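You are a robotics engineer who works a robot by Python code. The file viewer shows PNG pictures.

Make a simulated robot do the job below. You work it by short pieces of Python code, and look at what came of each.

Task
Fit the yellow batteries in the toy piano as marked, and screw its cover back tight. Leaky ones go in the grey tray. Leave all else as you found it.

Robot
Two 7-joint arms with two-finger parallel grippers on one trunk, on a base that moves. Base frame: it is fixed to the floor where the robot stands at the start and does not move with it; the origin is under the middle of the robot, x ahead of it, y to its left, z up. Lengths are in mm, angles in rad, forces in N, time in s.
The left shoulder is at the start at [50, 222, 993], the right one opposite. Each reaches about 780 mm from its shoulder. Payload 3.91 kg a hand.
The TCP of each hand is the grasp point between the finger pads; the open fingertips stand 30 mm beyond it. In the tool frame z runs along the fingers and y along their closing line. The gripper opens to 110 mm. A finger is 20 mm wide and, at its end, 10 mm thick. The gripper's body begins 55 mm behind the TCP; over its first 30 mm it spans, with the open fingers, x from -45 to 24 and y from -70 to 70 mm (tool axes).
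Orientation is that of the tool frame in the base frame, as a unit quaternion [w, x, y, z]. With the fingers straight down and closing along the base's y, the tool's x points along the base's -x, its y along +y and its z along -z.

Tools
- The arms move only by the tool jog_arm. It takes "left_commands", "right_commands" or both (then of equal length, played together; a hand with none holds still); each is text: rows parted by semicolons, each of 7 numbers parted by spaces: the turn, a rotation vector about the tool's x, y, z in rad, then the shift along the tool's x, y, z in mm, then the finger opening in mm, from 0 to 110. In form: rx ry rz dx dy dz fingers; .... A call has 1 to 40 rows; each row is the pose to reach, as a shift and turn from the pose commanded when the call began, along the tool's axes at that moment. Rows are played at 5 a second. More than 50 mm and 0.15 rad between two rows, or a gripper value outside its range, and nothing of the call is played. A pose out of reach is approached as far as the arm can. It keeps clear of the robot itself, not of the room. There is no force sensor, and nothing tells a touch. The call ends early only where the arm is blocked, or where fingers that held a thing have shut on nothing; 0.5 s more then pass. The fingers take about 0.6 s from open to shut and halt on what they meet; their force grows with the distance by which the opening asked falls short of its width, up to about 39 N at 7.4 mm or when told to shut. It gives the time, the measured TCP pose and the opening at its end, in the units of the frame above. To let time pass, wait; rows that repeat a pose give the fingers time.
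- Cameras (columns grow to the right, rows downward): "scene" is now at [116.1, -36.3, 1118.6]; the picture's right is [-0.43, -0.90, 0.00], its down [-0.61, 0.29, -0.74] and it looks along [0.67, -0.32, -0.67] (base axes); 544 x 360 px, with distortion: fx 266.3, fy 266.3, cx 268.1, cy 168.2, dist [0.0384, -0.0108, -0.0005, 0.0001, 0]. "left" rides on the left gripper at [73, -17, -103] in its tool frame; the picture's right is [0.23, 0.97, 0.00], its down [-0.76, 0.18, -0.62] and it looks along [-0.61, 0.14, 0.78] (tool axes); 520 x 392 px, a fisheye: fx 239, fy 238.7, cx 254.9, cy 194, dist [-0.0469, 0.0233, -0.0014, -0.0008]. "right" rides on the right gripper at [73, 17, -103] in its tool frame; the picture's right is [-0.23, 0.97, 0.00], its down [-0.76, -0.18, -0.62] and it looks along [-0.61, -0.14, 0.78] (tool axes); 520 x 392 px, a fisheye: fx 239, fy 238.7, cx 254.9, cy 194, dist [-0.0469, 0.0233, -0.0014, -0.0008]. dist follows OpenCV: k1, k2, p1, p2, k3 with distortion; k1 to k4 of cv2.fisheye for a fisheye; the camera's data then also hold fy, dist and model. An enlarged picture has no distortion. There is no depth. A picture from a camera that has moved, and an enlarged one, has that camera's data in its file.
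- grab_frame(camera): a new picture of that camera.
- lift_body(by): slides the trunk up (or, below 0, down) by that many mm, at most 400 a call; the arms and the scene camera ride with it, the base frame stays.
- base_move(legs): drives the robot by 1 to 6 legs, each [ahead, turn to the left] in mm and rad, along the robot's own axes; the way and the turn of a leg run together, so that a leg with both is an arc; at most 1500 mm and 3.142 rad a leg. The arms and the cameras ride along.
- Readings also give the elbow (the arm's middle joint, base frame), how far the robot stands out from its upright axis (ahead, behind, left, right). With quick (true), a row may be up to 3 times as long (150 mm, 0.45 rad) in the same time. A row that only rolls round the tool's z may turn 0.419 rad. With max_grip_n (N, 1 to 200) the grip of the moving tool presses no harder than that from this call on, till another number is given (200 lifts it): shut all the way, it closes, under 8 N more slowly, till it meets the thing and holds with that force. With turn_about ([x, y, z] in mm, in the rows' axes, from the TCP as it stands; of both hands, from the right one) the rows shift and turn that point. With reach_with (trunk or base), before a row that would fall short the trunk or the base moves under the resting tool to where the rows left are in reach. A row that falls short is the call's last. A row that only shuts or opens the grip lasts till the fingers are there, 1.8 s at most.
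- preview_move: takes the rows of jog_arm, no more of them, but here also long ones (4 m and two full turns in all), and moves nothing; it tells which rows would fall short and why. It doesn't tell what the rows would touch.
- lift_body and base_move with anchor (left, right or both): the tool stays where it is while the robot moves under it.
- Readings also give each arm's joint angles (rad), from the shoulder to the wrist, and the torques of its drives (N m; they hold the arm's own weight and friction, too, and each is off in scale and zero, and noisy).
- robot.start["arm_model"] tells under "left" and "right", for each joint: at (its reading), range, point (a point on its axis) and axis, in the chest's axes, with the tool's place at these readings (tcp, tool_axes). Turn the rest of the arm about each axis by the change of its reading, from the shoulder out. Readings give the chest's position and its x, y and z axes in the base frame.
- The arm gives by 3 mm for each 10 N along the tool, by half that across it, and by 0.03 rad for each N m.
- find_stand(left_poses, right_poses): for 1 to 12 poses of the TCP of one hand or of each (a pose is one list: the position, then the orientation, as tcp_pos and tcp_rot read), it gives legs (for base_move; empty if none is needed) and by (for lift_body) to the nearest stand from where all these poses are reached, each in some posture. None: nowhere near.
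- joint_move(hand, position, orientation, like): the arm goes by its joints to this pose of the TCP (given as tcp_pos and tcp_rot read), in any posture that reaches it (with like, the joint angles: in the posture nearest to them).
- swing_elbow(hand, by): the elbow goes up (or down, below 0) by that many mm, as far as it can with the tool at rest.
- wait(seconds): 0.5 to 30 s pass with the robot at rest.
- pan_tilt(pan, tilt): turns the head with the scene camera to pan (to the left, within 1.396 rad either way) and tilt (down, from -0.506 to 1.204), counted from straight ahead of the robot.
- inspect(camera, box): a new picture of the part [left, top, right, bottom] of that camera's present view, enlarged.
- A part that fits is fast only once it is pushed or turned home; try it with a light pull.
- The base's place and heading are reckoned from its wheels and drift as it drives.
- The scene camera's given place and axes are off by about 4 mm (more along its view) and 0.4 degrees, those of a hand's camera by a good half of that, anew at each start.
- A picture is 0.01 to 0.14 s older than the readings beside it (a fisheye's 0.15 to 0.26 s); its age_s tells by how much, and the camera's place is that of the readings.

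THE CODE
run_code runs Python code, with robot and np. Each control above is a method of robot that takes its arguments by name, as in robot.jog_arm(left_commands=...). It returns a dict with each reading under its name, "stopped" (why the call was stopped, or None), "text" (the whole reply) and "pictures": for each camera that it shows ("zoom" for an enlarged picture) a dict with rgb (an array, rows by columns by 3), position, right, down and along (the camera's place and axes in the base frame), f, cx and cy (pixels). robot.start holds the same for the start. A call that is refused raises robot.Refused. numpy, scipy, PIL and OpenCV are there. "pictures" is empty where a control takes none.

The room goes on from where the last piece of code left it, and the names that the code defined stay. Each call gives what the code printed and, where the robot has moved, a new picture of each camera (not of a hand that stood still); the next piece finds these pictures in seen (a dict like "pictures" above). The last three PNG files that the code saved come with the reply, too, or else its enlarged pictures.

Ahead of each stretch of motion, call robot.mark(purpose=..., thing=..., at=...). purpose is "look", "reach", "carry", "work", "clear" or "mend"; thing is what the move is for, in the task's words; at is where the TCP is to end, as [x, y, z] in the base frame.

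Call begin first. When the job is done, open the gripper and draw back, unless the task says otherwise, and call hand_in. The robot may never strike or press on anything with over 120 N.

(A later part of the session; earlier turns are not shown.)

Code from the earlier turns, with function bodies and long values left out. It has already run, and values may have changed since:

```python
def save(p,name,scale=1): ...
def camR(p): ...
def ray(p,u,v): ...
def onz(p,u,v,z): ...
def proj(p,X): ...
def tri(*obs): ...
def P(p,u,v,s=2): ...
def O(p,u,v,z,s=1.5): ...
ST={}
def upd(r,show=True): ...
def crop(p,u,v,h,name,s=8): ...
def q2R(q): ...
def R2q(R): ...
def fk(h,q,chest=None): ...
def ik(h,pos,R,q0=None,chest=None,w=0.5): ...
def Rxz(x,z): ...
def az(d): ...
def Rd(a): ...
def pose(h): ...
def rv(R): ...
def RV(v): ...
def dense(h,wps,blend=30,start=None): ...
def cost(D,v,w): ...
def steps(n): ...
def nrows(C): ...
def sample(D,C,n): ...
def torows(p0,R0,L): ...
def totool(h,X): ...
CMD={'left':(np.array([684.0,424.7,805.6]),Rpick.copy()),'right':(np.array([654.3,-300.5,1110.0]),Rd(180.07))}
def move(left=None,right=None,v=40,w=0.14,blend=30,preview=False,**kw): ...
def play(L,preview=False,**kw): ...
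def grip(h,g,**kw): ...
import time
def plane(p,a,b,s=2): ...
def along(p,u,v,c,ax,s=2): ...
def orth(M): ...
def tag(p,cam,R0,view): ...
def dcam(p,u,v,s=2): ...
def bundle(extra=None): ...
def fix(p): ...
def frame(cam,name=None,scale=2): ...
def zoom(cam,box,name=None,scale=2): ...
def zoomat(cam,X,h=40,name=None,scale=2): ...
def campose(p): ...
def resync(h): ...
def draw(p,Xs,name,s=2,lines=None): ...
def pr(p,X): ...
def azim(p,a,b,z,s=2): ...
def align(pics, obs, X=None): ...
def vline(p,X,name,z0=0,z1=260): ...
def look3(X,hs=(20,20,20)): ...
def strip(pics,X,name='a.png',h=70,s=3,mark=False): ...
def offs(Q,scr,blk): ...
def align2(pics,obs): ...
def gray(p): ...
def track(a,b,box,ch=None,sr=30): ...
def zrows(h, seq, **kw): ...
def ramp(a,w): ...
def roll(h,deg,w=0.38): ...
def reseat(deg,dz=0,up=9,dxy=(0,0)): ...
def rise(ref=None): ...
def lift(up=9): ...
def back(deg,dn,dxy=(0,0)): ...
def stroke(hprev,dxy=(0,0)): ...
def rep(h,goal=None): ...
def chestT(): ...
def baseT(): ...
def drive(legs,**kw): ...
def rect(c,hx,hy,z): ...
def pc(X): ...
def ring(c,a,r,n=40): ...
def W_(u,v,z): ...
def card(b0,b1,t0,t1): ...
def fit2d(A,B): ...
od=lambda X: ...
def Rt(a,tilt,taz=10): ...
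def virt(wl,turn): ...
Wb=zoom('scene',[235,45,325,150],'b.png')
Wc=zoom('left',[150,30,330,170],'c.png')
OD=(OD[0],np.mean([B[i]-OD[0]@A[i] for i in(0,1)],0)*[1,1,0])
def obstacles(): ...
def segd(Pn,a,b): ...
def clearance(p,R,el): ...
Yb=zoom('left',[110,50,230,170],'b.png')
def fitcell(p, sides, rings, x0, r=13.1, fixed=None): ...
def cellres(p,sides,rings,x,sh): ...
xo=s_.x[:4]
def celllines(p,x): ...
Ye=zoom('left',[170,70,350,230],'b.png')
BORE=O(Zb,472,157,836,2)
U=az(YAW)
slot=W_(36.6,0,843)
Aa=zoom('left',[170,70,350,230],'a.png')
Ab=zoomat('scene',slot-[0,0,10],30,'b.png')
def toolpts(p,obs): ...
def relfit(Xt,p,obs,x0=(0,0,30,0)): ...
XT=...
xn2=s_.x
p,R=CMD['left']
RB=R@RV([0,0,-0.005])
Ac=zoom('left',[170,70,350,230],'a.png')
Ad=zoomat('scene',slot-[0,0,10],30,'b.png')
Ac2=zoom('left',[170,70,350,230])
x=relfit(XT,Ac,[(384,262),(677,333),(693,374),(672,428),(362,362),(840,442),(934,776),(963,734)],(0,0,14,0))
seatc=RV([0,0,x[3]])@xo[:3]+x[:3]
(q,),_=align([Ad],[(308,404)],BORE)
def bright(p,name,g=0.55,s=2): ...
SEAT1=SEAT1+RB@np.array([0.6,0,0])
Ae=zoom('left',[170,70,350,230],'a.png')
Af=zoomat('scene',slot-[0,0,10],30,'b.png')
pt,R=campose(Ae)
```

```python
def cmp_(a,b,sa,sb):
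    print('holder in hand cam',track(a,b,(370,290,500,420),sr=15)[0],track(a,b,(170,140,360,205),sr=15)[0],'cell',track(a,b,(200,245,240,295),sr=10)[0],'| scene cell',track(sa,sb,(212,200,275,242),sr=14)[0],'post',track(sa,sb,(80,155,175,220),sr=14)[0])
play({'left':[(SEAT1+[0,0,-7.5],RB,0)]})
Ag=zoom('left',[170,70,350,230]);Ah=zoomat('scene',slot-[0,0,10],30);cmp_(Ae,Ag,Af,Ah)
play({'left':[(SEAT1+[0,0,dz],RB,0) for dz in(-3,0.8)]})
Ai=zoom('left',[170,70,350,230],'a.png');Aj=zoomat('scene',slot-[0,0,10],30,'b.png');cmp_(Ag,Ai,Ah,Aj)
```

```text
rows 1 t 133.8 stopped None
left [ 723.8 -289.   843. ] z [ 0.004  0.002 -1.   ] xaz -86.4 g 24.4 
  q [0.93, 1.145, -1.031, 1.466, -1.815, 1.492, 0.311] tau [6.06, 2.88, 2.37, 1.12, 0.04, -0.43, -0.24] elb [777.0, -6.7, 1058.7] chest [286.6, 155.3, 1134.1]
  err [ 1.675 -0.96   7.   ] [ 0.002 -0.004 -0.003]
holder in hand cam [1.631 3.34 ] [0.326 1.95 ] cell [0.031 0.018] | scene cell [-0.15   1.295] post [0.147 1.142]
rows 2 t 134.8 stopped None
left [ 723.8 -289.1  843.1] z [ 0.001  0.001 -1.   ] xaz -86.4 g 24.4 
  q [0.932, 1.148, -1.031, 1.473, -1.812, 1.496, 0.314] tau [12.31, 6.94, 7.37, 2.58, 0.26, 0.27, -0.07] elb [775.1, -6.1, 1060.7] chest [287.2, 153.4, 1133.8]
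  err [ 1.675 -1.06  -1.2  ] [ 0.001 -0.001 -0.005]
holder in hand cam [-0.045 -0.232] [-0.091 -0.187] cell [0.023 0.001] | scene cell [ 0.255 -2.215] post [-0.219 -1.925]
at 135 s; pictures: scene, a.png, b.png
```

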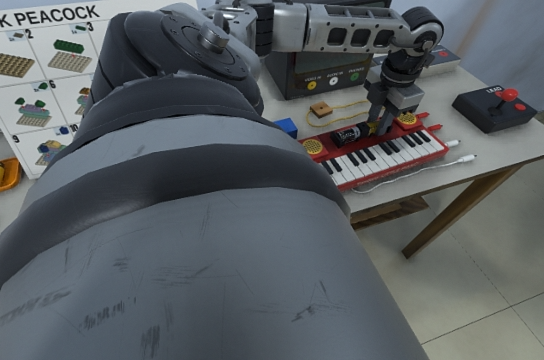

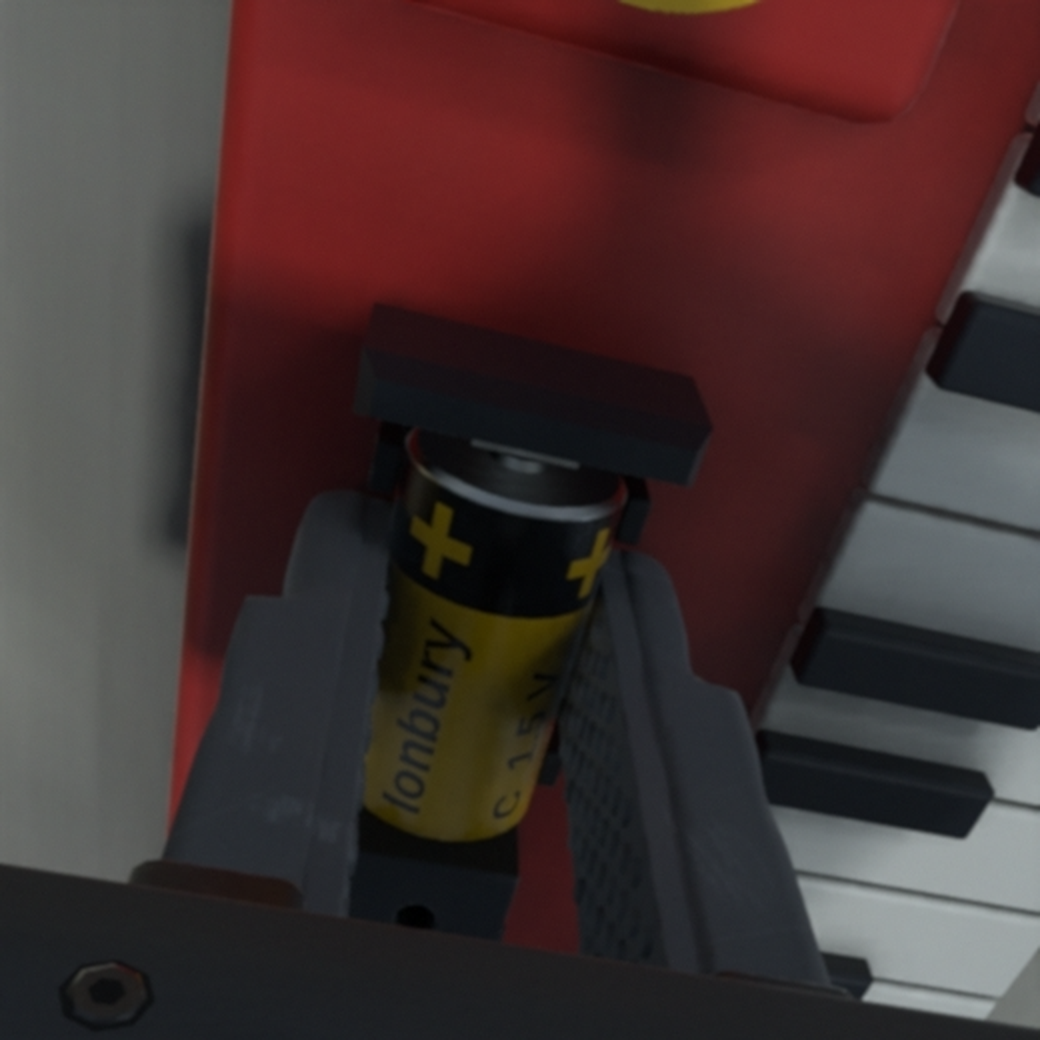

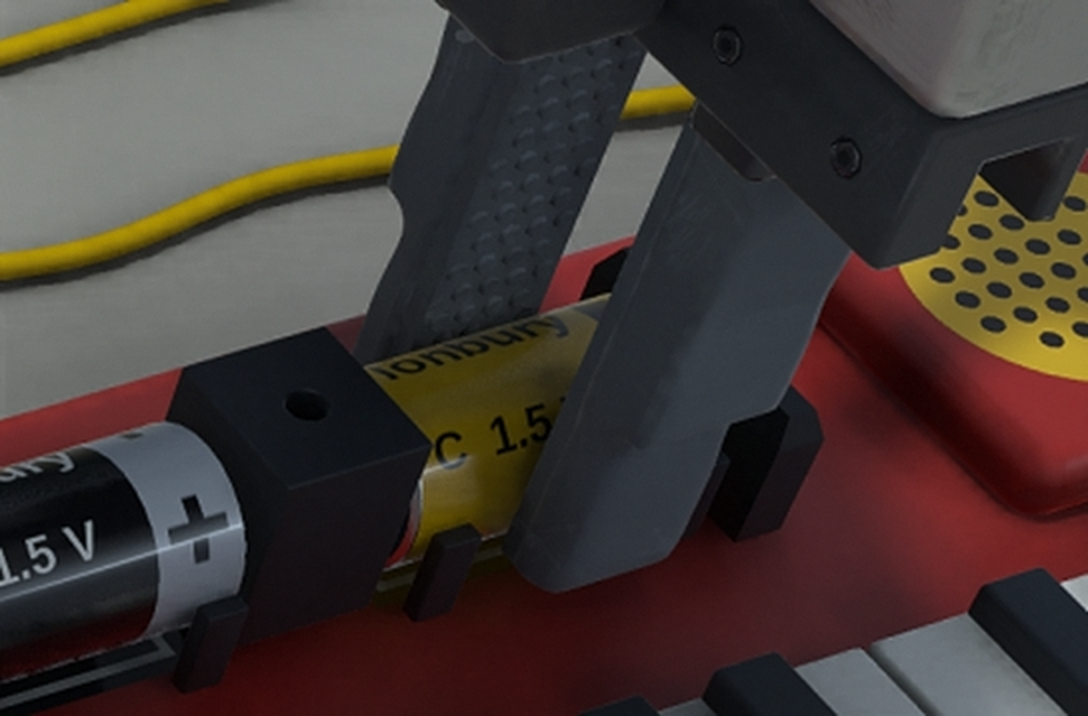

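```python
robot.mark(purpose='clear',thing='yellow battery',at=SEAT1.tolist())
play({'left':[(SEAT1,RB,43)]})
PB2=SEAT1+RB@np.array([-74.5,0,1.2])
robot.mark(purpose='reach',thing='leaky battery',at=PB2.tolist())
move(left=[(SEAT1+RB@np.array([-12,0,-14]),RB),(PB2+RB@np.array([12,0,-15]),RB),(PB2,RB)],v=22,blend=10)
Ba=zoom('left',[170,40,350,230]);Bb=zoomat('scene',BORE,40,'b.png')
draw(Ba,[],'a.png',lines=celllines(Ba,[0,0.84,20.5,0])+celllines(Ba,[74,0.84,20.5,0]))
```

```text
rows 1 t 136.1 stopped None
left [ 723.8 -289.1  843.2] z [ 0.001  0.001 -1.   ] xaz -86.4 g 43.0 
  q [0.932, 1.148, -1.03, 1.471, -1.812, 1.496, 0.312] tau [10.35, 4.67, 6.2, 1.64, 0.01, -0.1, -0.2] elb [772.2, -7.3, 1060.8] chest [287.0, 153.6, 1133.9]
  err [ 1.675 -1.06  -0.3  ] [ 0.001 -0.001 -0.005]
rows 5 t 137.5 stopped None
left [ 718.9 -214.4  843.8] z [ 0.003  0.    -1.   ] xaz -86.4 g 43.0 
  q [0.794, 1.401, -1.035, 1.798, -1.744, 1.372, 0.429] tau [7.79, 6.42, 5.96, 0.92, 0.17, 0.1, -0.19] elb [797.3, 56.1, 1093.7] chest [287.0, 153.5, 1133.9]
  err [ 1.774 -0.692  1.5  ] [ 0.    -0.003 -0.005]
at 138 s; pictures: scene, left, b.png, a.png
```

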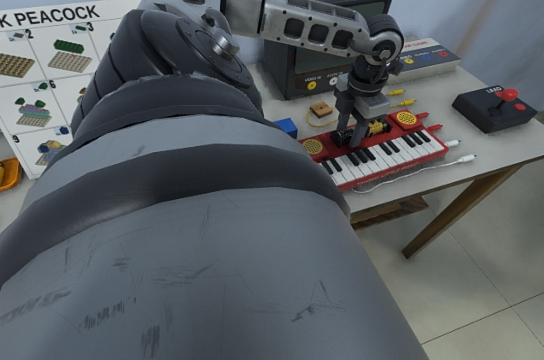

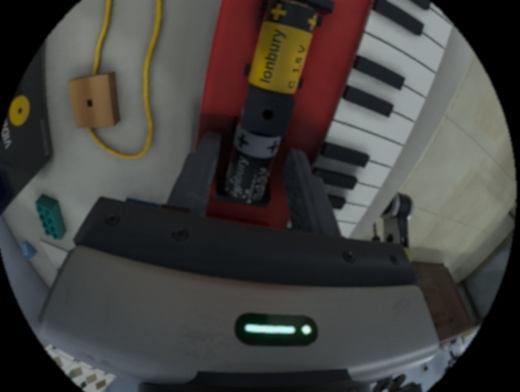

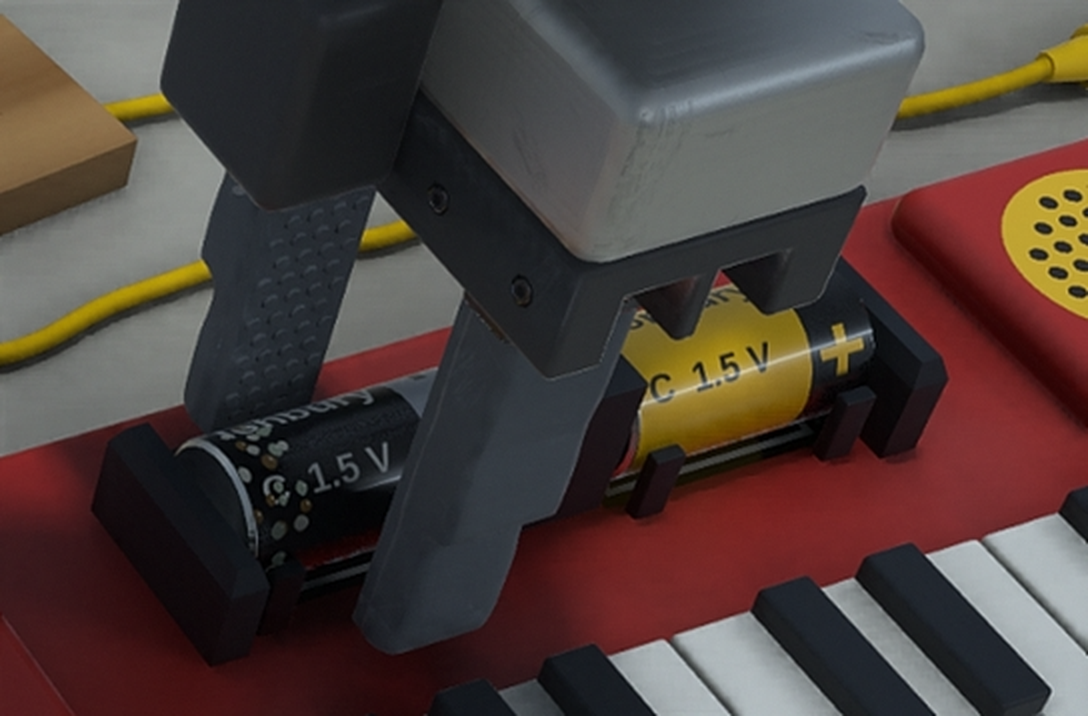

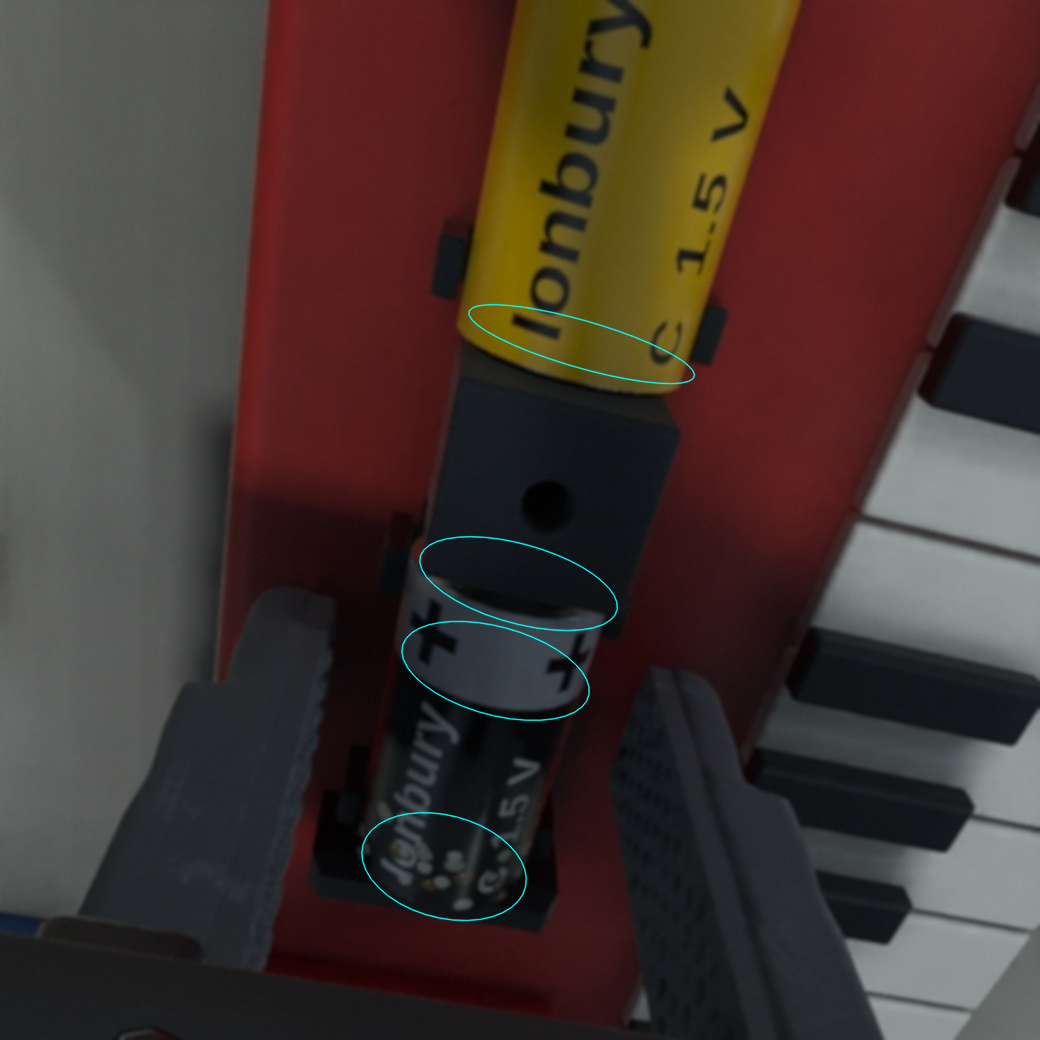

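```python
PB2=PB2+RB@np.array([0.5,-0.7,0.5])
play({'left':[(PB2,RB,34),(PB2,RB,0)]})
Bc=zoom('left',[170,70,350,230],'a.png');Bs=zoomat('scene',BORE,40);Bc2=zoom('left',[170,40,350,230])
robot.mark(purpose='work',thing='leaky battery',at=(PB2+[0,0,18]).tolist())
play({'left':[(PB2+[0,0,dz],RB,0) for dz in(2,3.5,5,6,7,8,9,10,11,12,13,14.5,16,18)]})
Bd=zoom('left',[170,70,350,230],'b.png');Be=zoomat('scene',BORE,40,'c.png')
```

```text
rows 2 t 138.5 stopped None
left [ 719.  -215.   843.3] z [-0.001  0.001 -1.   ] xaz -86.2 g 24.2 
  q [0.794, 1.401, -1.035, 1.792, -1.742, 1.372, 0.426] tau [8.41, 7.06, 6.53, 1.0, -0.18, -0.11, -0.14] elb [797.3, 56.1, 1093.7] chest [286.9, 153.6, 1133.9]
  err [ 1.142 -0.84   1.5  ] [ 0.001  0.001 -0.001]
rows 14 t 141.8 stopped None
left [ 718.4 -215.   862.2] z [ 0.001 -0.001 -1.   ] xaz -86.2 g 24.2 
  q [0.82, 1.415, -1.011, 1.815, -1.721, 1.419, 0.429] tau [7.69, 7.18, 6.2, 1.69, 0.15, -0.19, -0.13] elb [800.2, 61.0, 1097.5] chest [287.1, 153.5, 1133.9]
  err [ 0.542 -0.84   2.4  ] [-0.001 -0.001 -0.001]
at 142 s; pictures: scene, left, a.png, b.png, c.png
```

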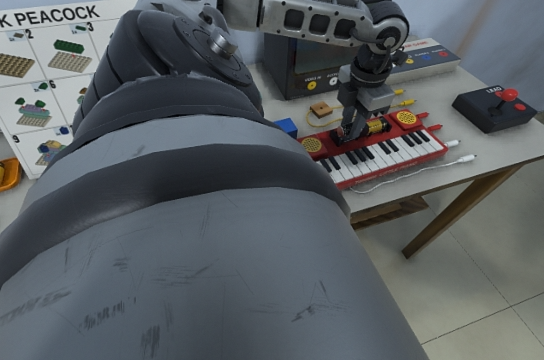

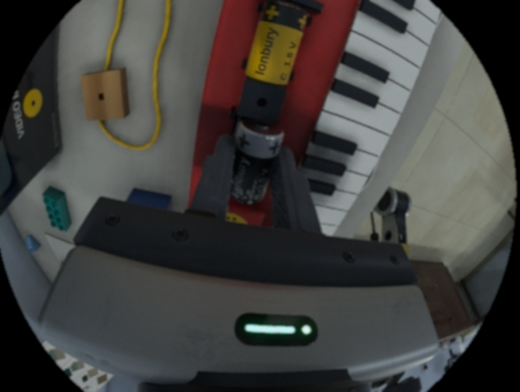

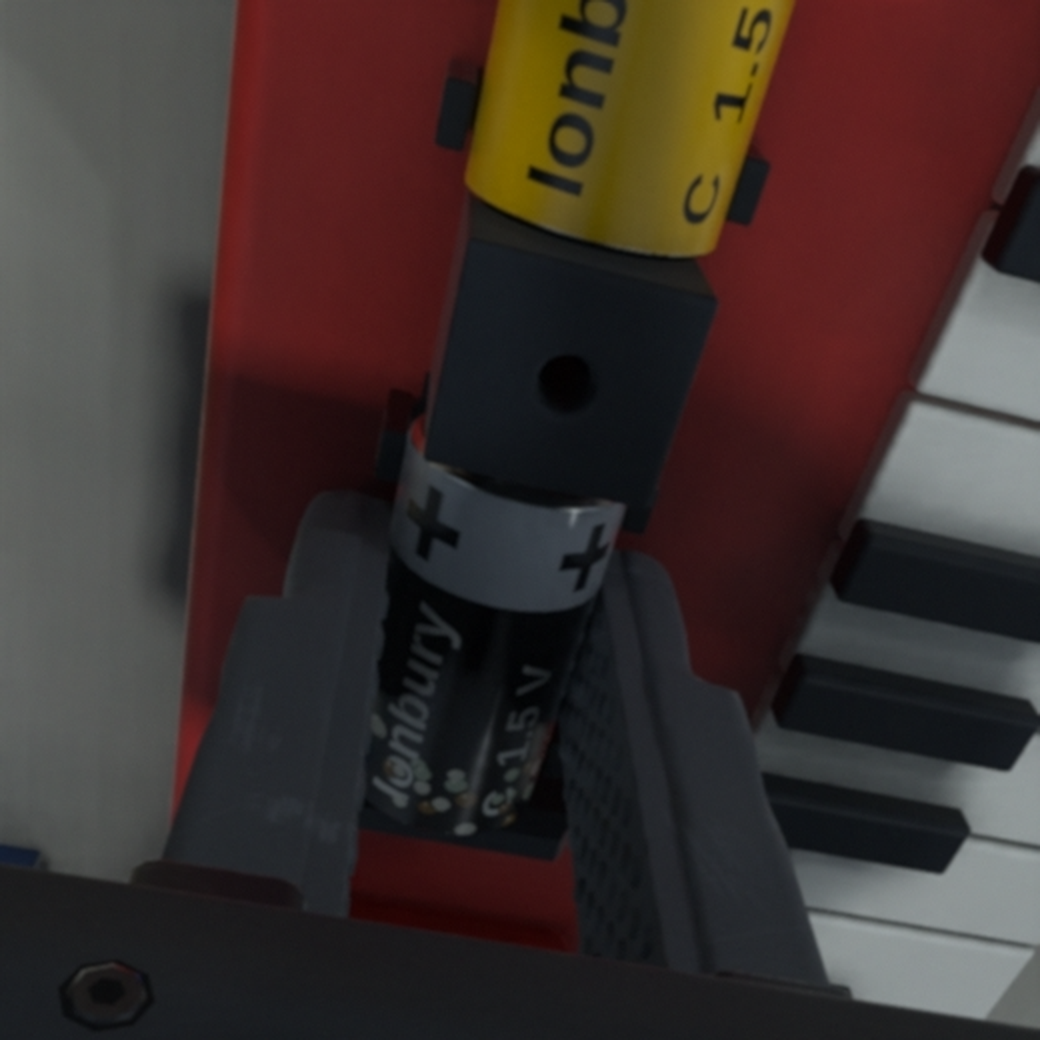

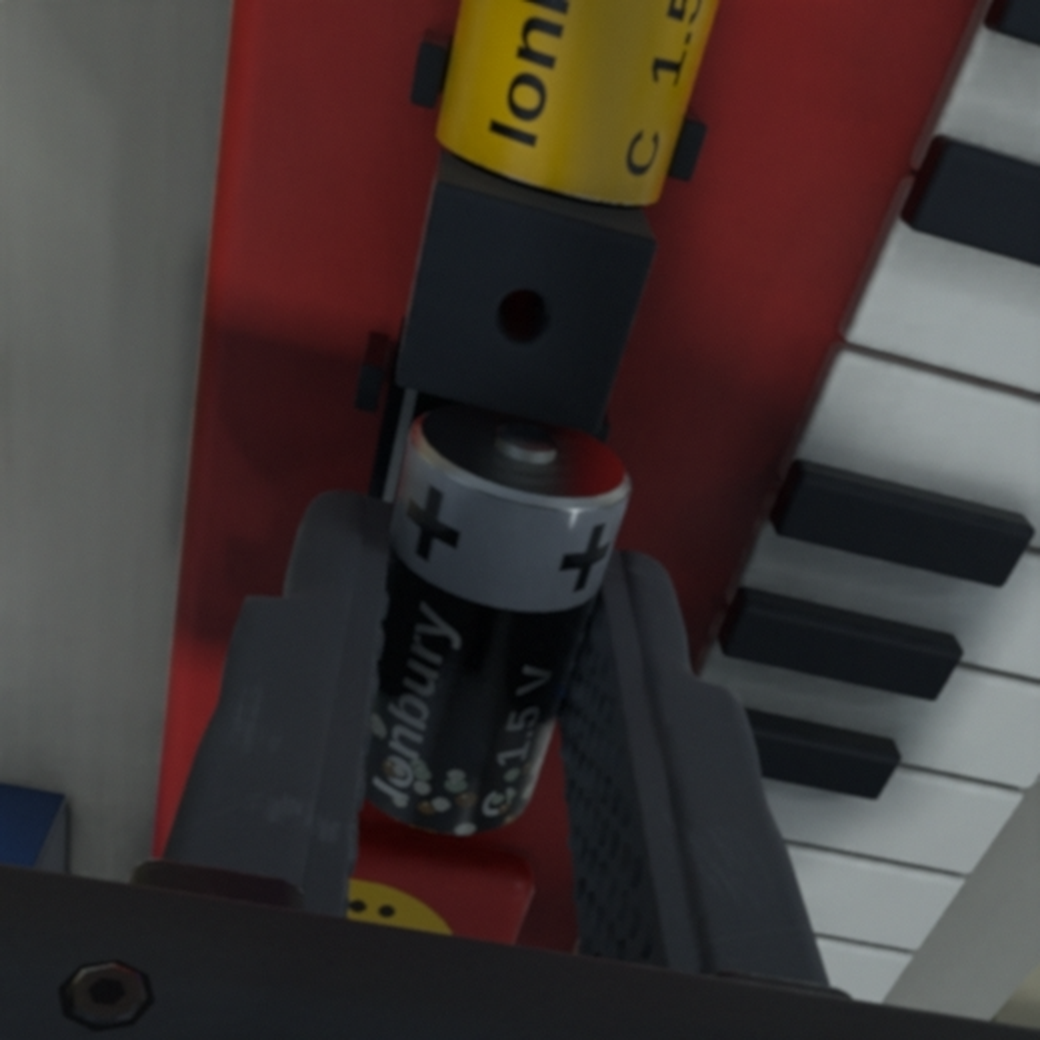

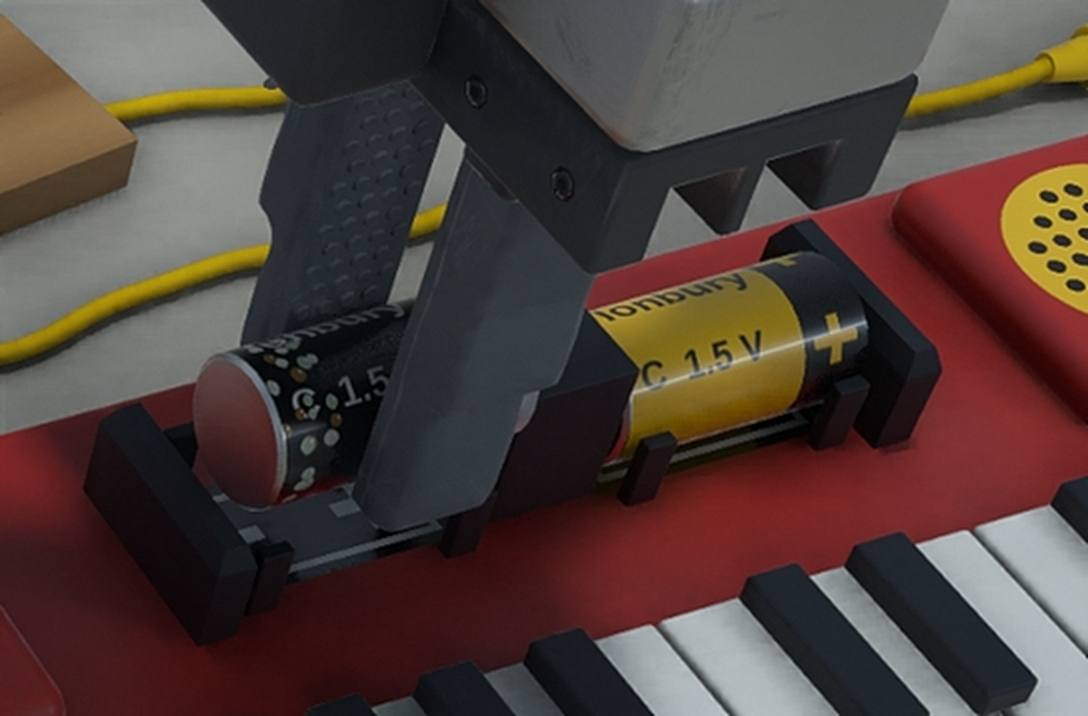

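```python
bp,bR=baseT();CARRY=bp+bR@np.array([290,430,922.]);RCAR=bR@Rd(3)
robot.mark(purpose='carry',thing='leaky battery',at=[1055,528,818])
move(left=[(PB2+[0,0,55],RB),(CARRY,RCAR)],v=28,blend=20)
Ca2=zoom('left',[230,0,370,70],'a.png');Cb2=zoomat('scene',BORE,40,'b.png')
assert ST['left_grip_width']>20
drive([[-327,0],[0,0.43]])
```

```text
rows 6 t 143.4 stopped None
left [ 723.6 -134.3  921.9] z [-0.001  0.001 -1.   ] xaz -86.2 g 24.2 
  q [0.895, 1.772, -1.061, 2.117, -1.543, 1.375, 0.426] tau [4.87, 5.63, 6.24, 0.22, 0.1, 0.0, -0.22] elb [803.4, 137.1, 1168.7] chest [286.1, 153.9, 1133.8]
  err [ 2.407 -1.398 -0.1  ] [ 0.001  0.001 -0.004]
t 146.9 stopped: None
left [800.4, 388.8, 921.1] [-0.001, 0.859, -0.513, -0.001] g 24.2 q [0.894, 1.772, -1.061, 2.119, -1.546, 1.374, 0.436] tau [5.15, 5.98, 6.45, 0.36, 0.03, -0.05, -0.17] elb [763.1, 671.6, 1167.4]
right [221.4, 5.9, 1078.5] [-0.003, 0.523, 0.852, 0.001] g 29.2 q [-0.742, 2.21, 0.984, 1.899, -1.096, 1.548, -2.36] tau [10.85, 3.61, 5.51, -1.8, -0.04, 0.0, -0.05] elb [-47.8, 114.5, 1261.9]
base [281.7, 472.3, -1.133] chest [284.1, 473.6, 1134.4] out [446.0, 293.0, 578.0, 524.0]
left meas-cmd [ 1.911 -1.308 -1.514] [-0.488  0.31  -0.744] [0.003 0.001 0.002]
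right meas-cmd [ 0.716 -1.312 -0.125] [-1.485 -0.017 -0.418] [0.001 0.001 0.   ]
at 147 s; pictures: scene, right, left, a.png, b.png
```

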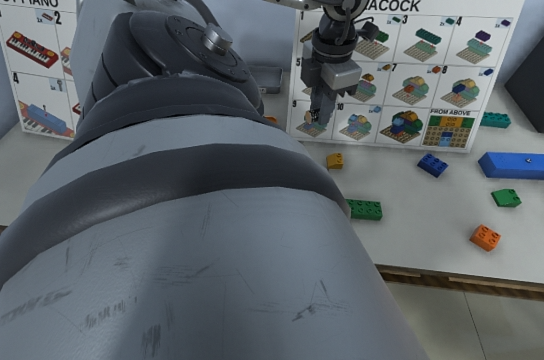

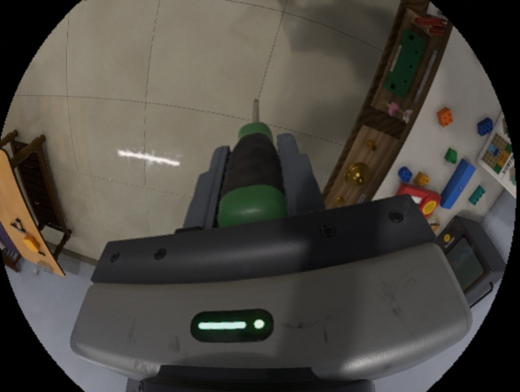

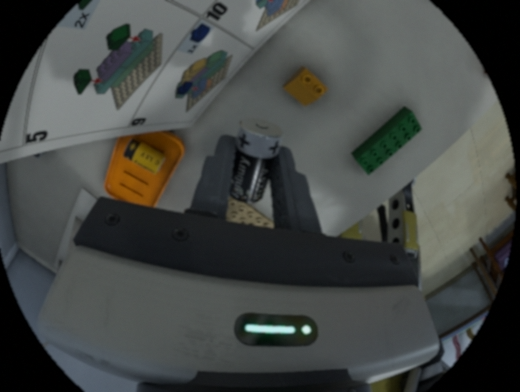

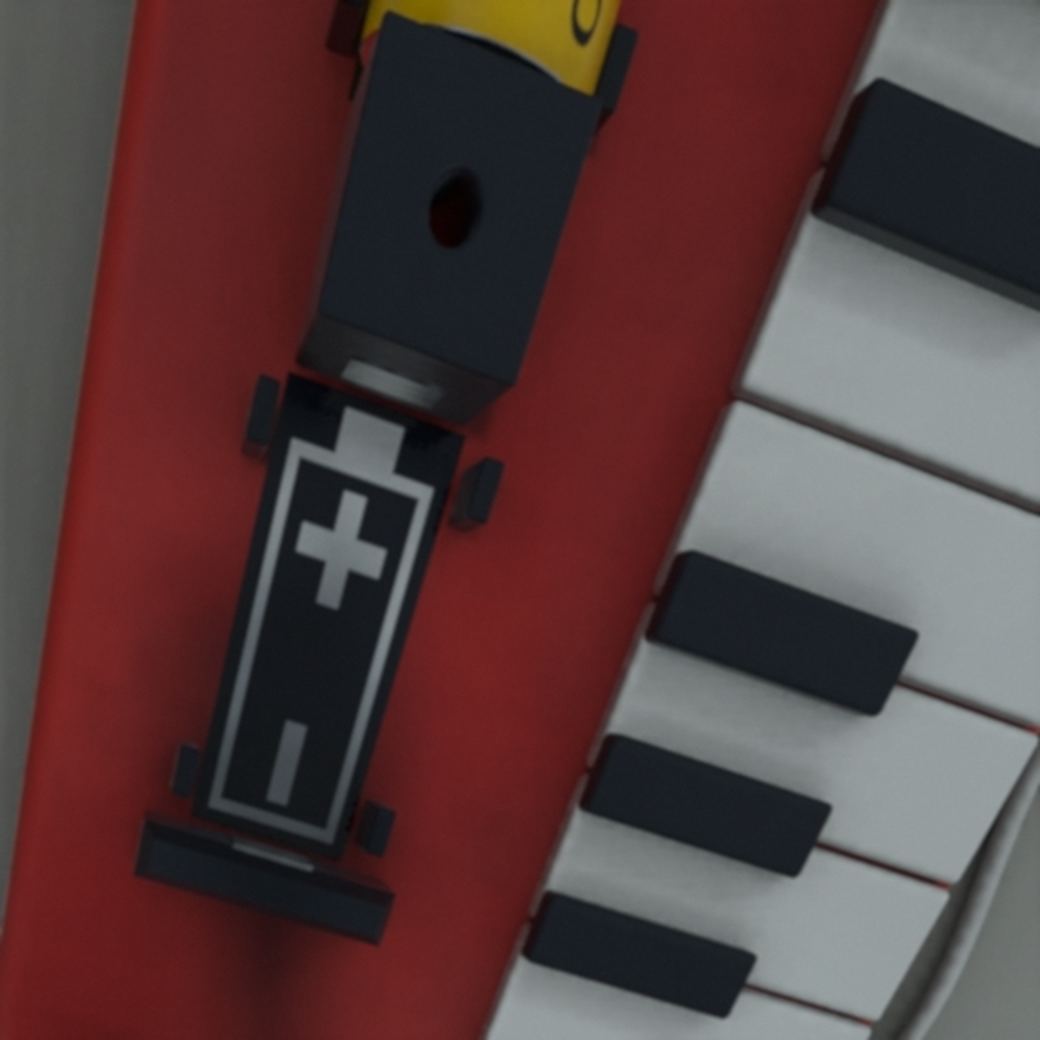

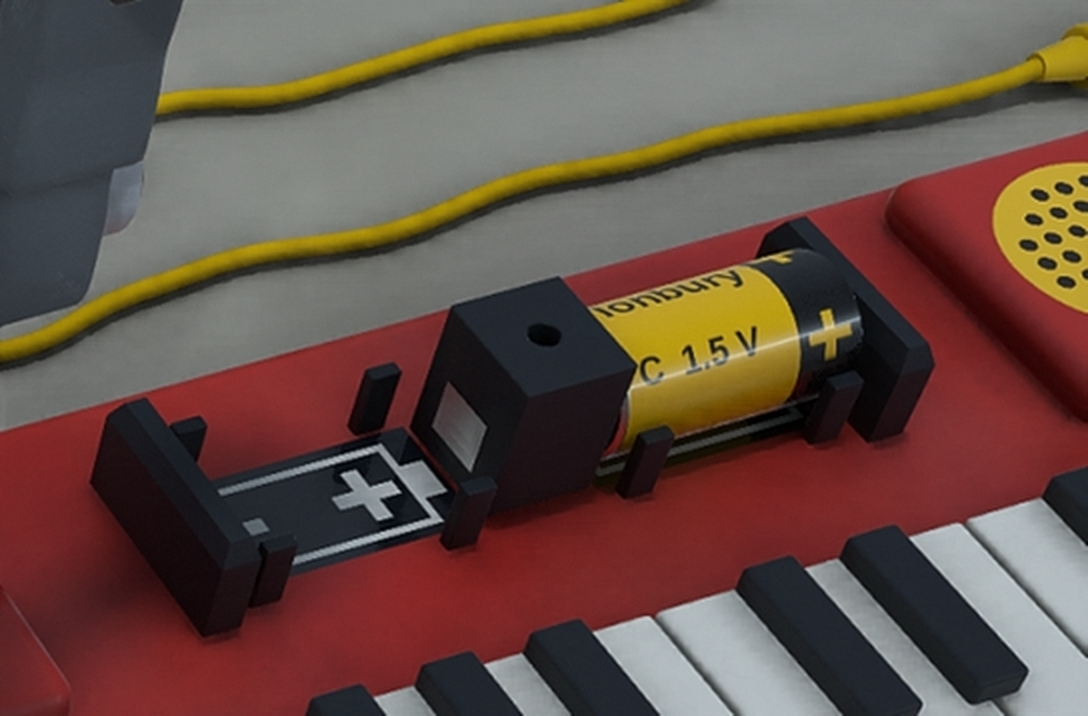

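```python
Da_=zoom('scene',[235,50,325,150],'a.png');Db_=zoom('left',[90,100,210,220],'b.png')
```

```text
at 147 s; pictures: a.png, b.png
```

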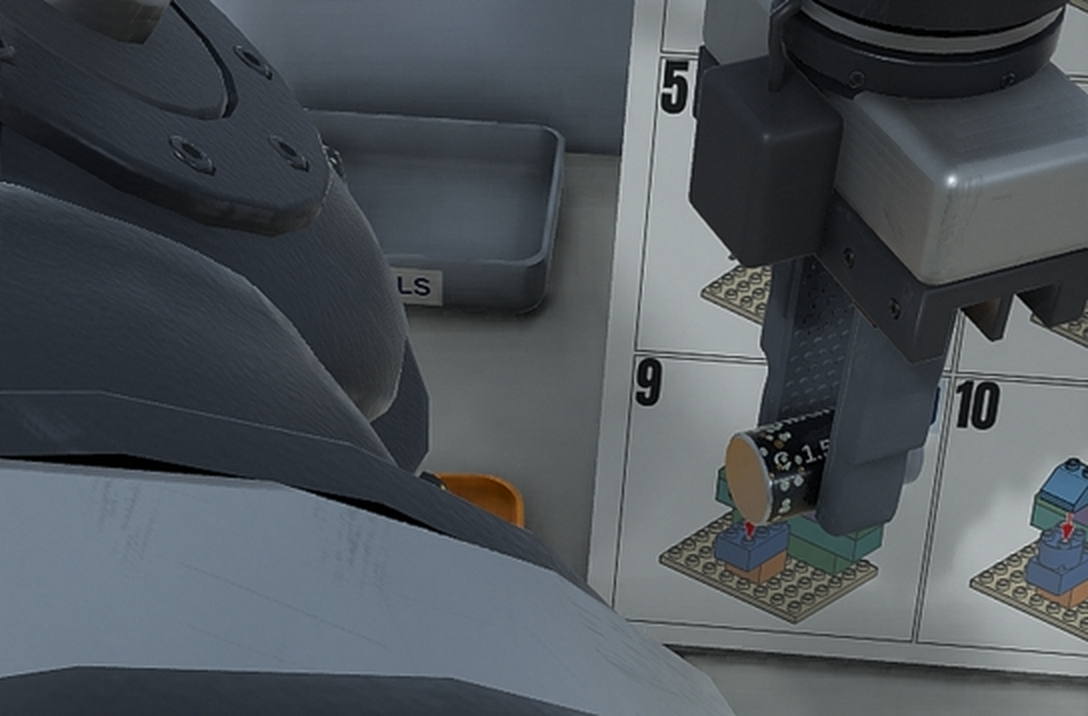

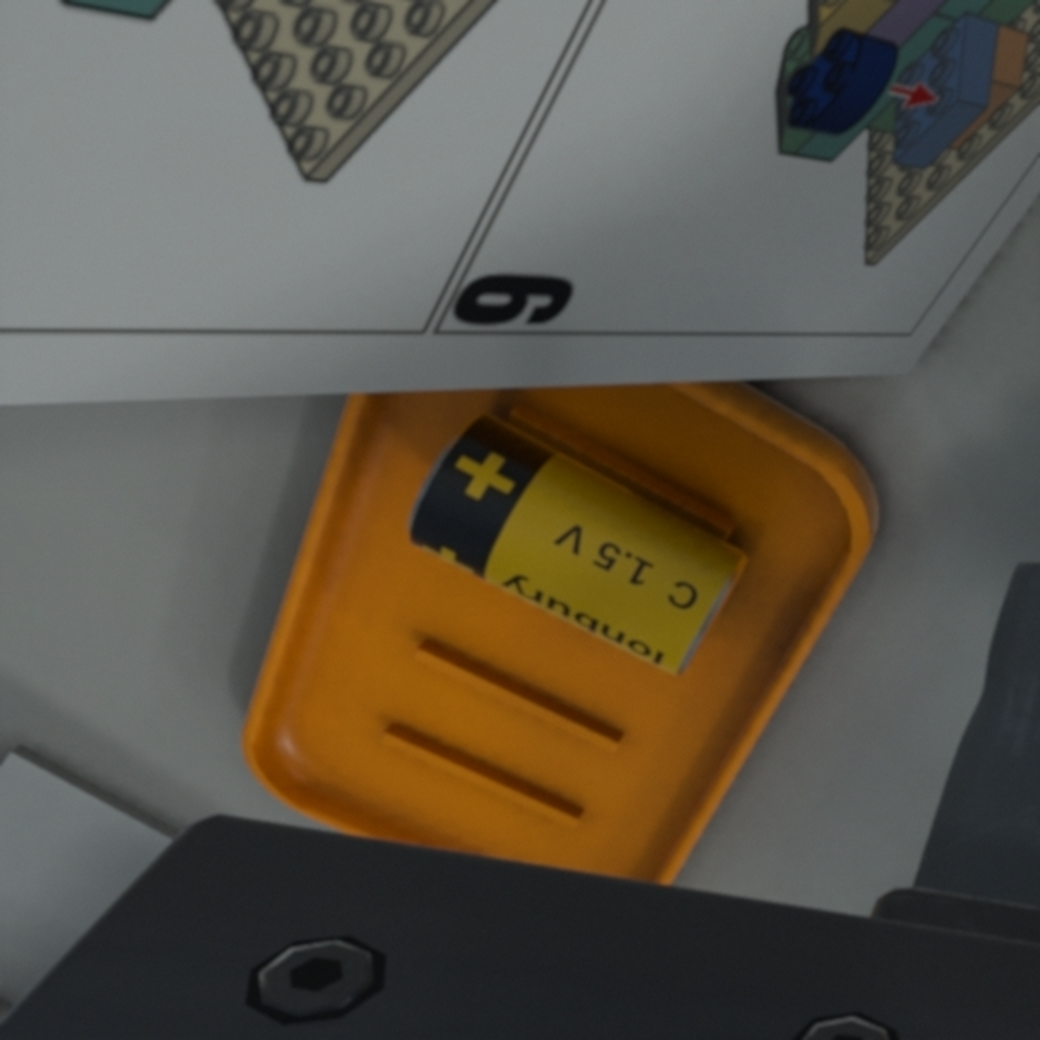

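```python
print('label',O(Da_,442,270,800,2)-O(Wb,469,292,800,2),'old cell',O(Da_,340,160,800,2),'wall',O(Da_,590,152,780,2))
c1=O(Db_,912,372,781,2);print('card corner',c1,c1-O(Wc,139,205,781,2))
dd=(c1-O(Wc,139,205,781,2))*[1,1,0];OD=(OD[0],OD[1]+dd)
print('cell2',(O(Db_,747,558,797,2)+O(Db_,679,676,797,2))/2,(O(Db_,480,415,797,2)+O(Db_,412,538,797,2))/2, 'before',O(Yb,656,443,797,2))
RT2=Rt(-25,17,0);PT2=np.array([1051,526,821.])+dd
wl=[(np.array([835,560,915.])+dd,Rt(-40,5,0)),(np.array([1000,560,890.])+dd,RT2),(PT2+[-5,3,55],RT2),(PT2+[0,0,30],RT2)]
D=dense('left',wl+[(PT2,RT2)],30,CMD['left']);q=None
for d in D[::35]+[D[-1]]:
    q,e,el=ik('left',d[0],d[1],q);print(d[0],round(q[6],2),el,clearance(d[0],d[1],el))
r=move(left=wl,preview=True)
```

```text
label [ 2.388 -0.916  0.   ] old cell [1086.459  574.806  800.   ] wall [1136.841  473.408  780.   ]
card corner [833.256 454.688 781.   ] [-2.345 -1.693  0.   ]
cell2 [836.765 512.183 797.   ] [884.527 516.589 797.   ] before [836.423 513.507 797.   ]
[798.963 389.775 921.862] 0.44 [ 763.067  670.566 1167.962] {'fore': 170, 'wrist': 164, 'hand': 55, 'xmax': 876}
[805.78  423.871 920.473] 0.43 [ 742.879  695.151 1190.701] {'fore': 183, 'wrist': 159, 'hand': 49, 'xmax': 887}
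[812.596 457.967 919.085] 0.41 [ 720.766  715.59  1209.496] {'fore': 186, 'wrist': 153, 'hand': 45, 'xmax': 896}
[819.412 492.063 917.697] 0.39 [ 698.152  732.334 1224.15 ] {'fore': 179, 'wrist': 153, 'hand': 54, 'xmax': 906}
[826.228 526.16  916.309] 0.35 [ 676.215  745.885 1234.885] {'fore': 163, 'wrist': 151, 'hand': 53, 'xmax': 914}
[839.911 551.824 913.968] 0.33 [ 665.04   752.355 1238.445] {'fore': 141, 'wrist': 123, 'hand': 52, 'xmax': 929}
[869.212 558.307 909.461] 0.34 [ 673.21   749.126 1232.614] {'fore': 124, 'wrist': 109, 'hand': 42, 'xmax': 956}
[903.792 558.307 904.222] 0.36 [ 688.459  741.288 1222.885] {'fore': 111, 'wrist': 105, 'hand': 42, 'xmax': 987}
[938.373 558.307 898.982] 0.37 [ 703.603  732.024 1212.292] {'fore': 100, 'wrist': 106, 'hand': 40, 'xmax': 1018}
[972.906 558.176 893.72 ] 0.39 [ 718.637  721.076 1200.686] {'fore': 92, 'wrist': 105, 'hand': 36, 'xmax': 1049}
[1004.915  551.123  887.271] 0.39 [ 735.649  705.933 1186.232] {'fore': 89, 'wrist': 95, 'hand': 29, 'xmax': 1078}
[1031.837  535.307  877.332] 0.34 [ 754.32   684.843 1167.47 ] {'fore': 81, 'wrist': 79, 'hand': 26, 'xmax': 1105}
[1046.424  525.68   854.2  ] 0.31 [ 767.02   666.372 1152.025] {'fore': 70, 'wrist': 70, 'hand': 23, 'xmax': 1119}
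[1048.655  524.307  821.   ] 0.31 [ 774.409  653.198 1140.365] {'fore': 73, 'wrist': 73, 'hand': 23, 'xmax': 1121}
12 rows; every row is in reach
at 147 s; pictures: scene
```

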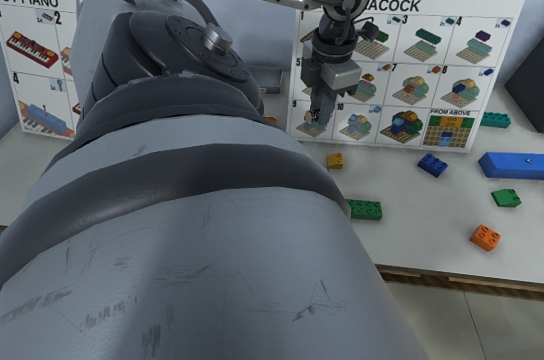

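```python
PT2=np.array([1047,530,821.5])
wl=[(np.array([833,560,915.]),Rt(-40,5,0)),(np.array([998,562,890.]),RT2),(PT2+[-5,3,55],RT2),(PT2+[0,0,30],RT2)]
robot.mark(purpose='carry',thing='leaky battery',at=PT2.tolist())
move(left=wl,v=35)
m=frame('left')
def fingerlines(p,R,g):
    return [[p+R@np.array([x,s_*y,30]) for x,y in[(10,g/2),(10,g/2+11),(-10,g/2+11),(-10,g/2),(10,g/2)]] for s_ in(1,-1)]
Ea_=zoom('left',[130,10,390,230]);e=dict(Ea_);e['rgb']=(255*(e['rgb']/255.)**.6).astype(np.uint8)
draw(e,[],'a.png',lines=fingerlines(PT2,RT2,40));Eb_=zoom('scene',[235,30,325,110],'b.png')
```

```text
rows 14 t 150.8 stopped None
left [1048.2  527.5  851.3] z [ 0.292 -0.    -0.956] xaz -26.2 g 24.2 
  q [0.902, 1.728, -1.415, 1.264, -1.522, 0.894, 0.295] tau [5.2, 8.59, 5.52, -1.0, -0.13, -0.21, -0.1] elb [766.6, 663.6, 1154.2] chest [283.0, 471.6, 1133.8]
  err [ 1.2 -2.5 -0.2] [ 0.001  0.001 -0.004]
at 151 s; pictures: scene, left, a.png, b.png
```

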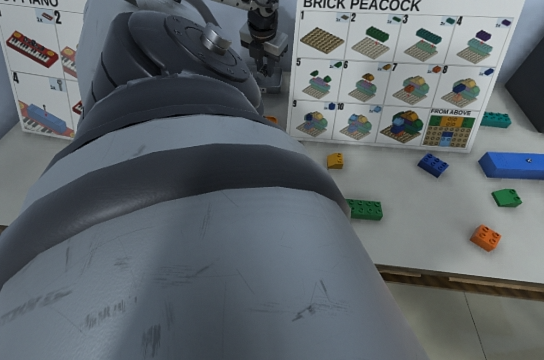

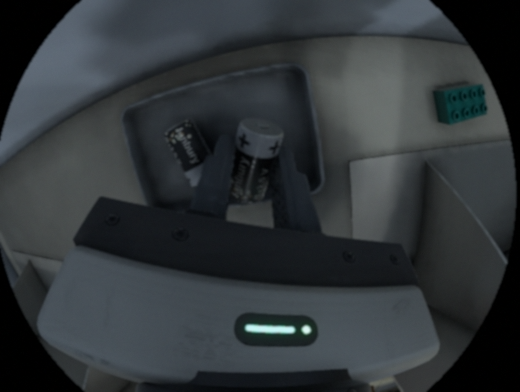

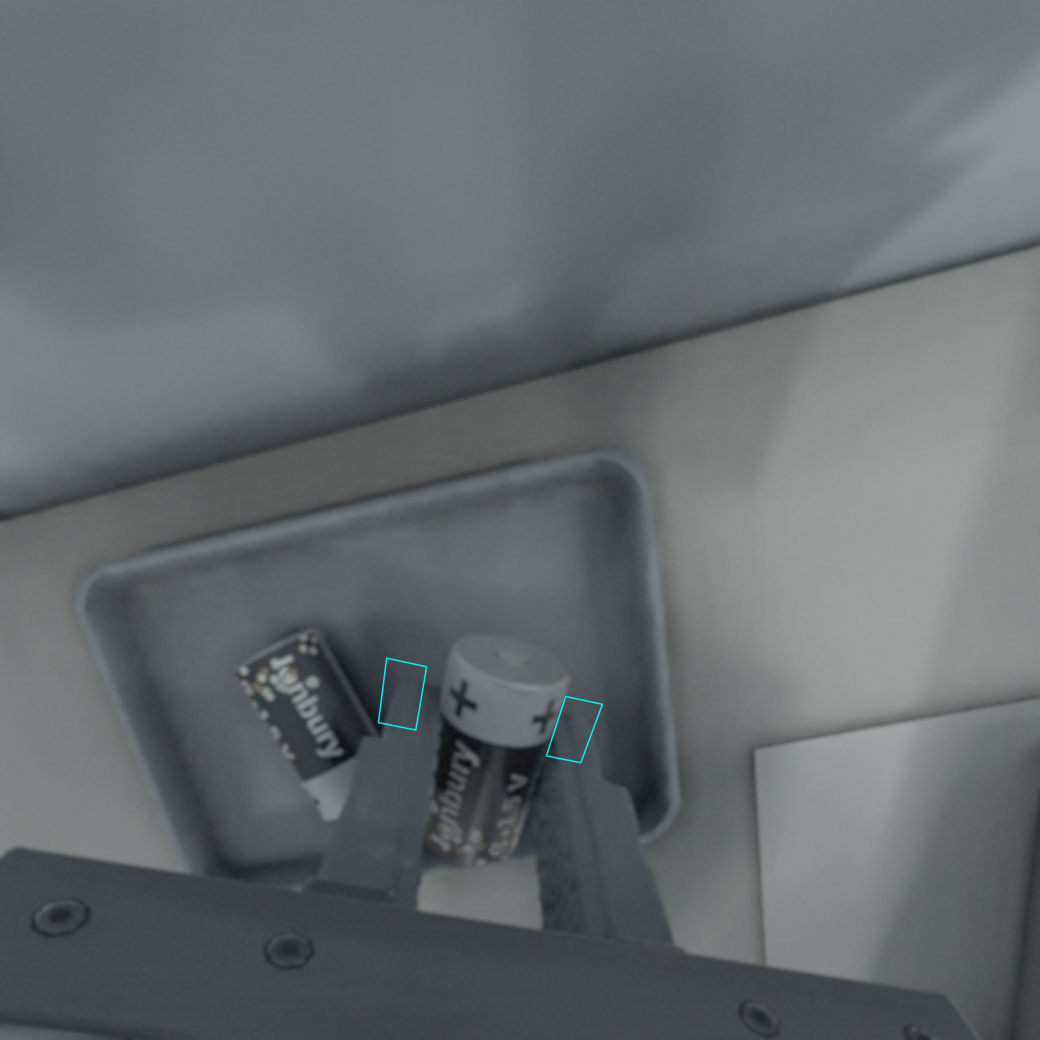

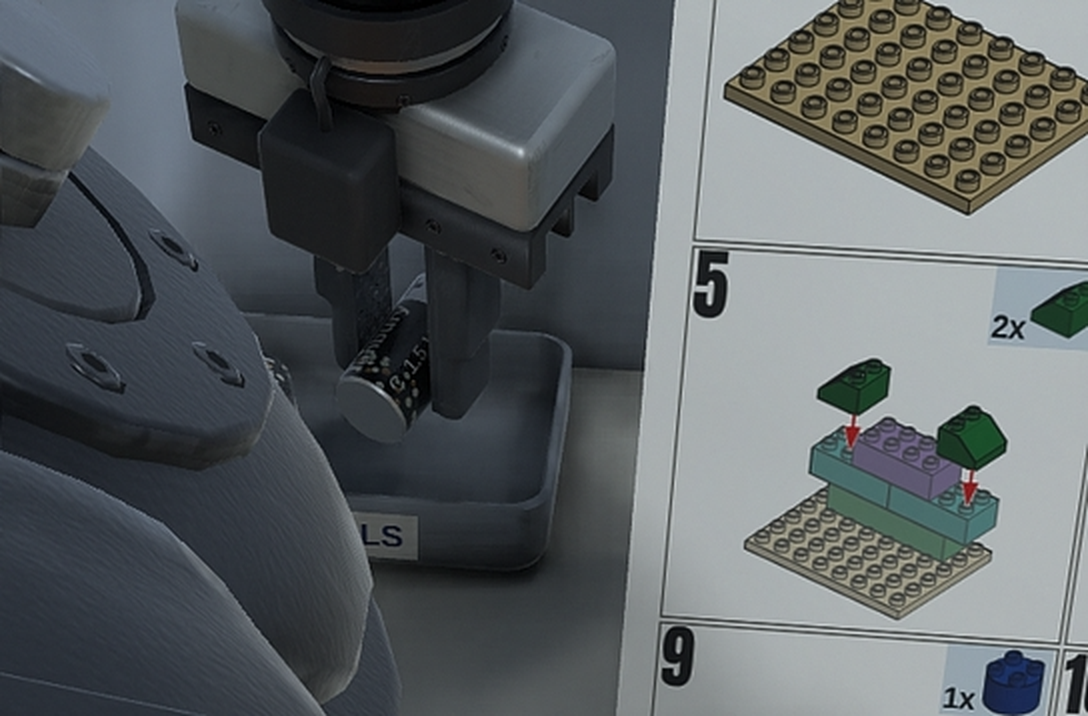

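```python
g=PT2+[0,-1.5,0]
move(left=[(g,RT2)],v=13)
robot.mark(purpose='clear',thing='leaky battery',at=(g+[-10,0,60]).tolist())
grip('left',39)
Fa_=zoom('left',[130,10,390,230]);bright(Fa_,'b.png',.6)
wl=[(g+[-12,4,60],RT2),([985,558,888],Rt(-15,12,0)),([890,545,885],Rt(2,2,0)),([859.5,517,868],Rd(5),42)]
D=dense('left',wl,25,CMD['left']);q=None;cs=[]
for d in D[::20]+[D[-1],(np.array([859.5,515,818]),Rd(5))]:
    q,e,el=ik('left',d[0],d[1],q);cs.append(list(clearance(d[0],d[1],el).values()))
print(np.array(cs).T)
assert min(c[2] for c in cs[:-1])>14
robot.mark(purpose='reach',thing='yellow battery',at=[860,515,818])
move(left=wl,v=32,blend=25)
Ga=zoom('left',[200,70,320,190],'a.png')
```

```text
rows 4 t 151.9 stopped None
left [1047.4  527.7  823.9] z [ 0.294 -0.001 -0.956] xaz -26.1 g 24.2 
  q [0.866, 1.679, -1.461, 1.222, -1.499, 0.815, 0.3] tau [3.76, 8.6, 3.85, -0.18, -0.03, -0.36, -0.11] elb [776.5, 655.2, 1142.5] chest [283.2, 472.3, 1133.9]
  err [ 0.4 -0.8  2.4] [ 0.    -0.001 -0.002]
rows 1 t 152.5 stopped None
left [1046.4  527.3  821.1] z [ 0.292  0.001 -0.956] xaz -26.2 g 39.2 
  q [0.864, 1.677, -1.464, 1.222, -1.501, 0.81, 0.302] tau [4.07, 10.2, 5.11, -1.15, -0.08, -0.26, -0.1] elb [776.5, 655.2, 1142.5] chest [283.7, 472.3, 1133.7]
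  err [-0.6 -1.2 -0.4] [ 0.003  0.    -0.004]
[[  77   75   75   80   89   92   92   94   98  102  106  111  119  127
   127  108]
 [  77   75   75   78   84   93   98  100  101  104  108  109  107  104
   103   83]
 [  26   25   25   25   25   28   32   33   31   30   28   25   22   23
    24    1]
 [1120 1116 1112 1104 1095 1081 1066 1050 1034 1016  998  984  970  958
   957  957]]
rows 10 t 155.0 stopped None
left [859.5 516.1 869.9] z [-0.     0.002 -1.   ] xaz 4.9 g 42.2 
  q [0.892, 2.037, -1.442, 1.951, -1.461, 1.018, 1.124] tau [2.18, 7.24, 5.34, -0.47, 0.21, -0.11, -0.19] elb [720.4, 718.5, 1206.9] chest [282.5, 473.8, 1133.9]
  err [ 0.  -0.9  1.9] [ 0.002  0.    -0.001]
at 155 s; pictures: scene, left, b.png, a.png
```

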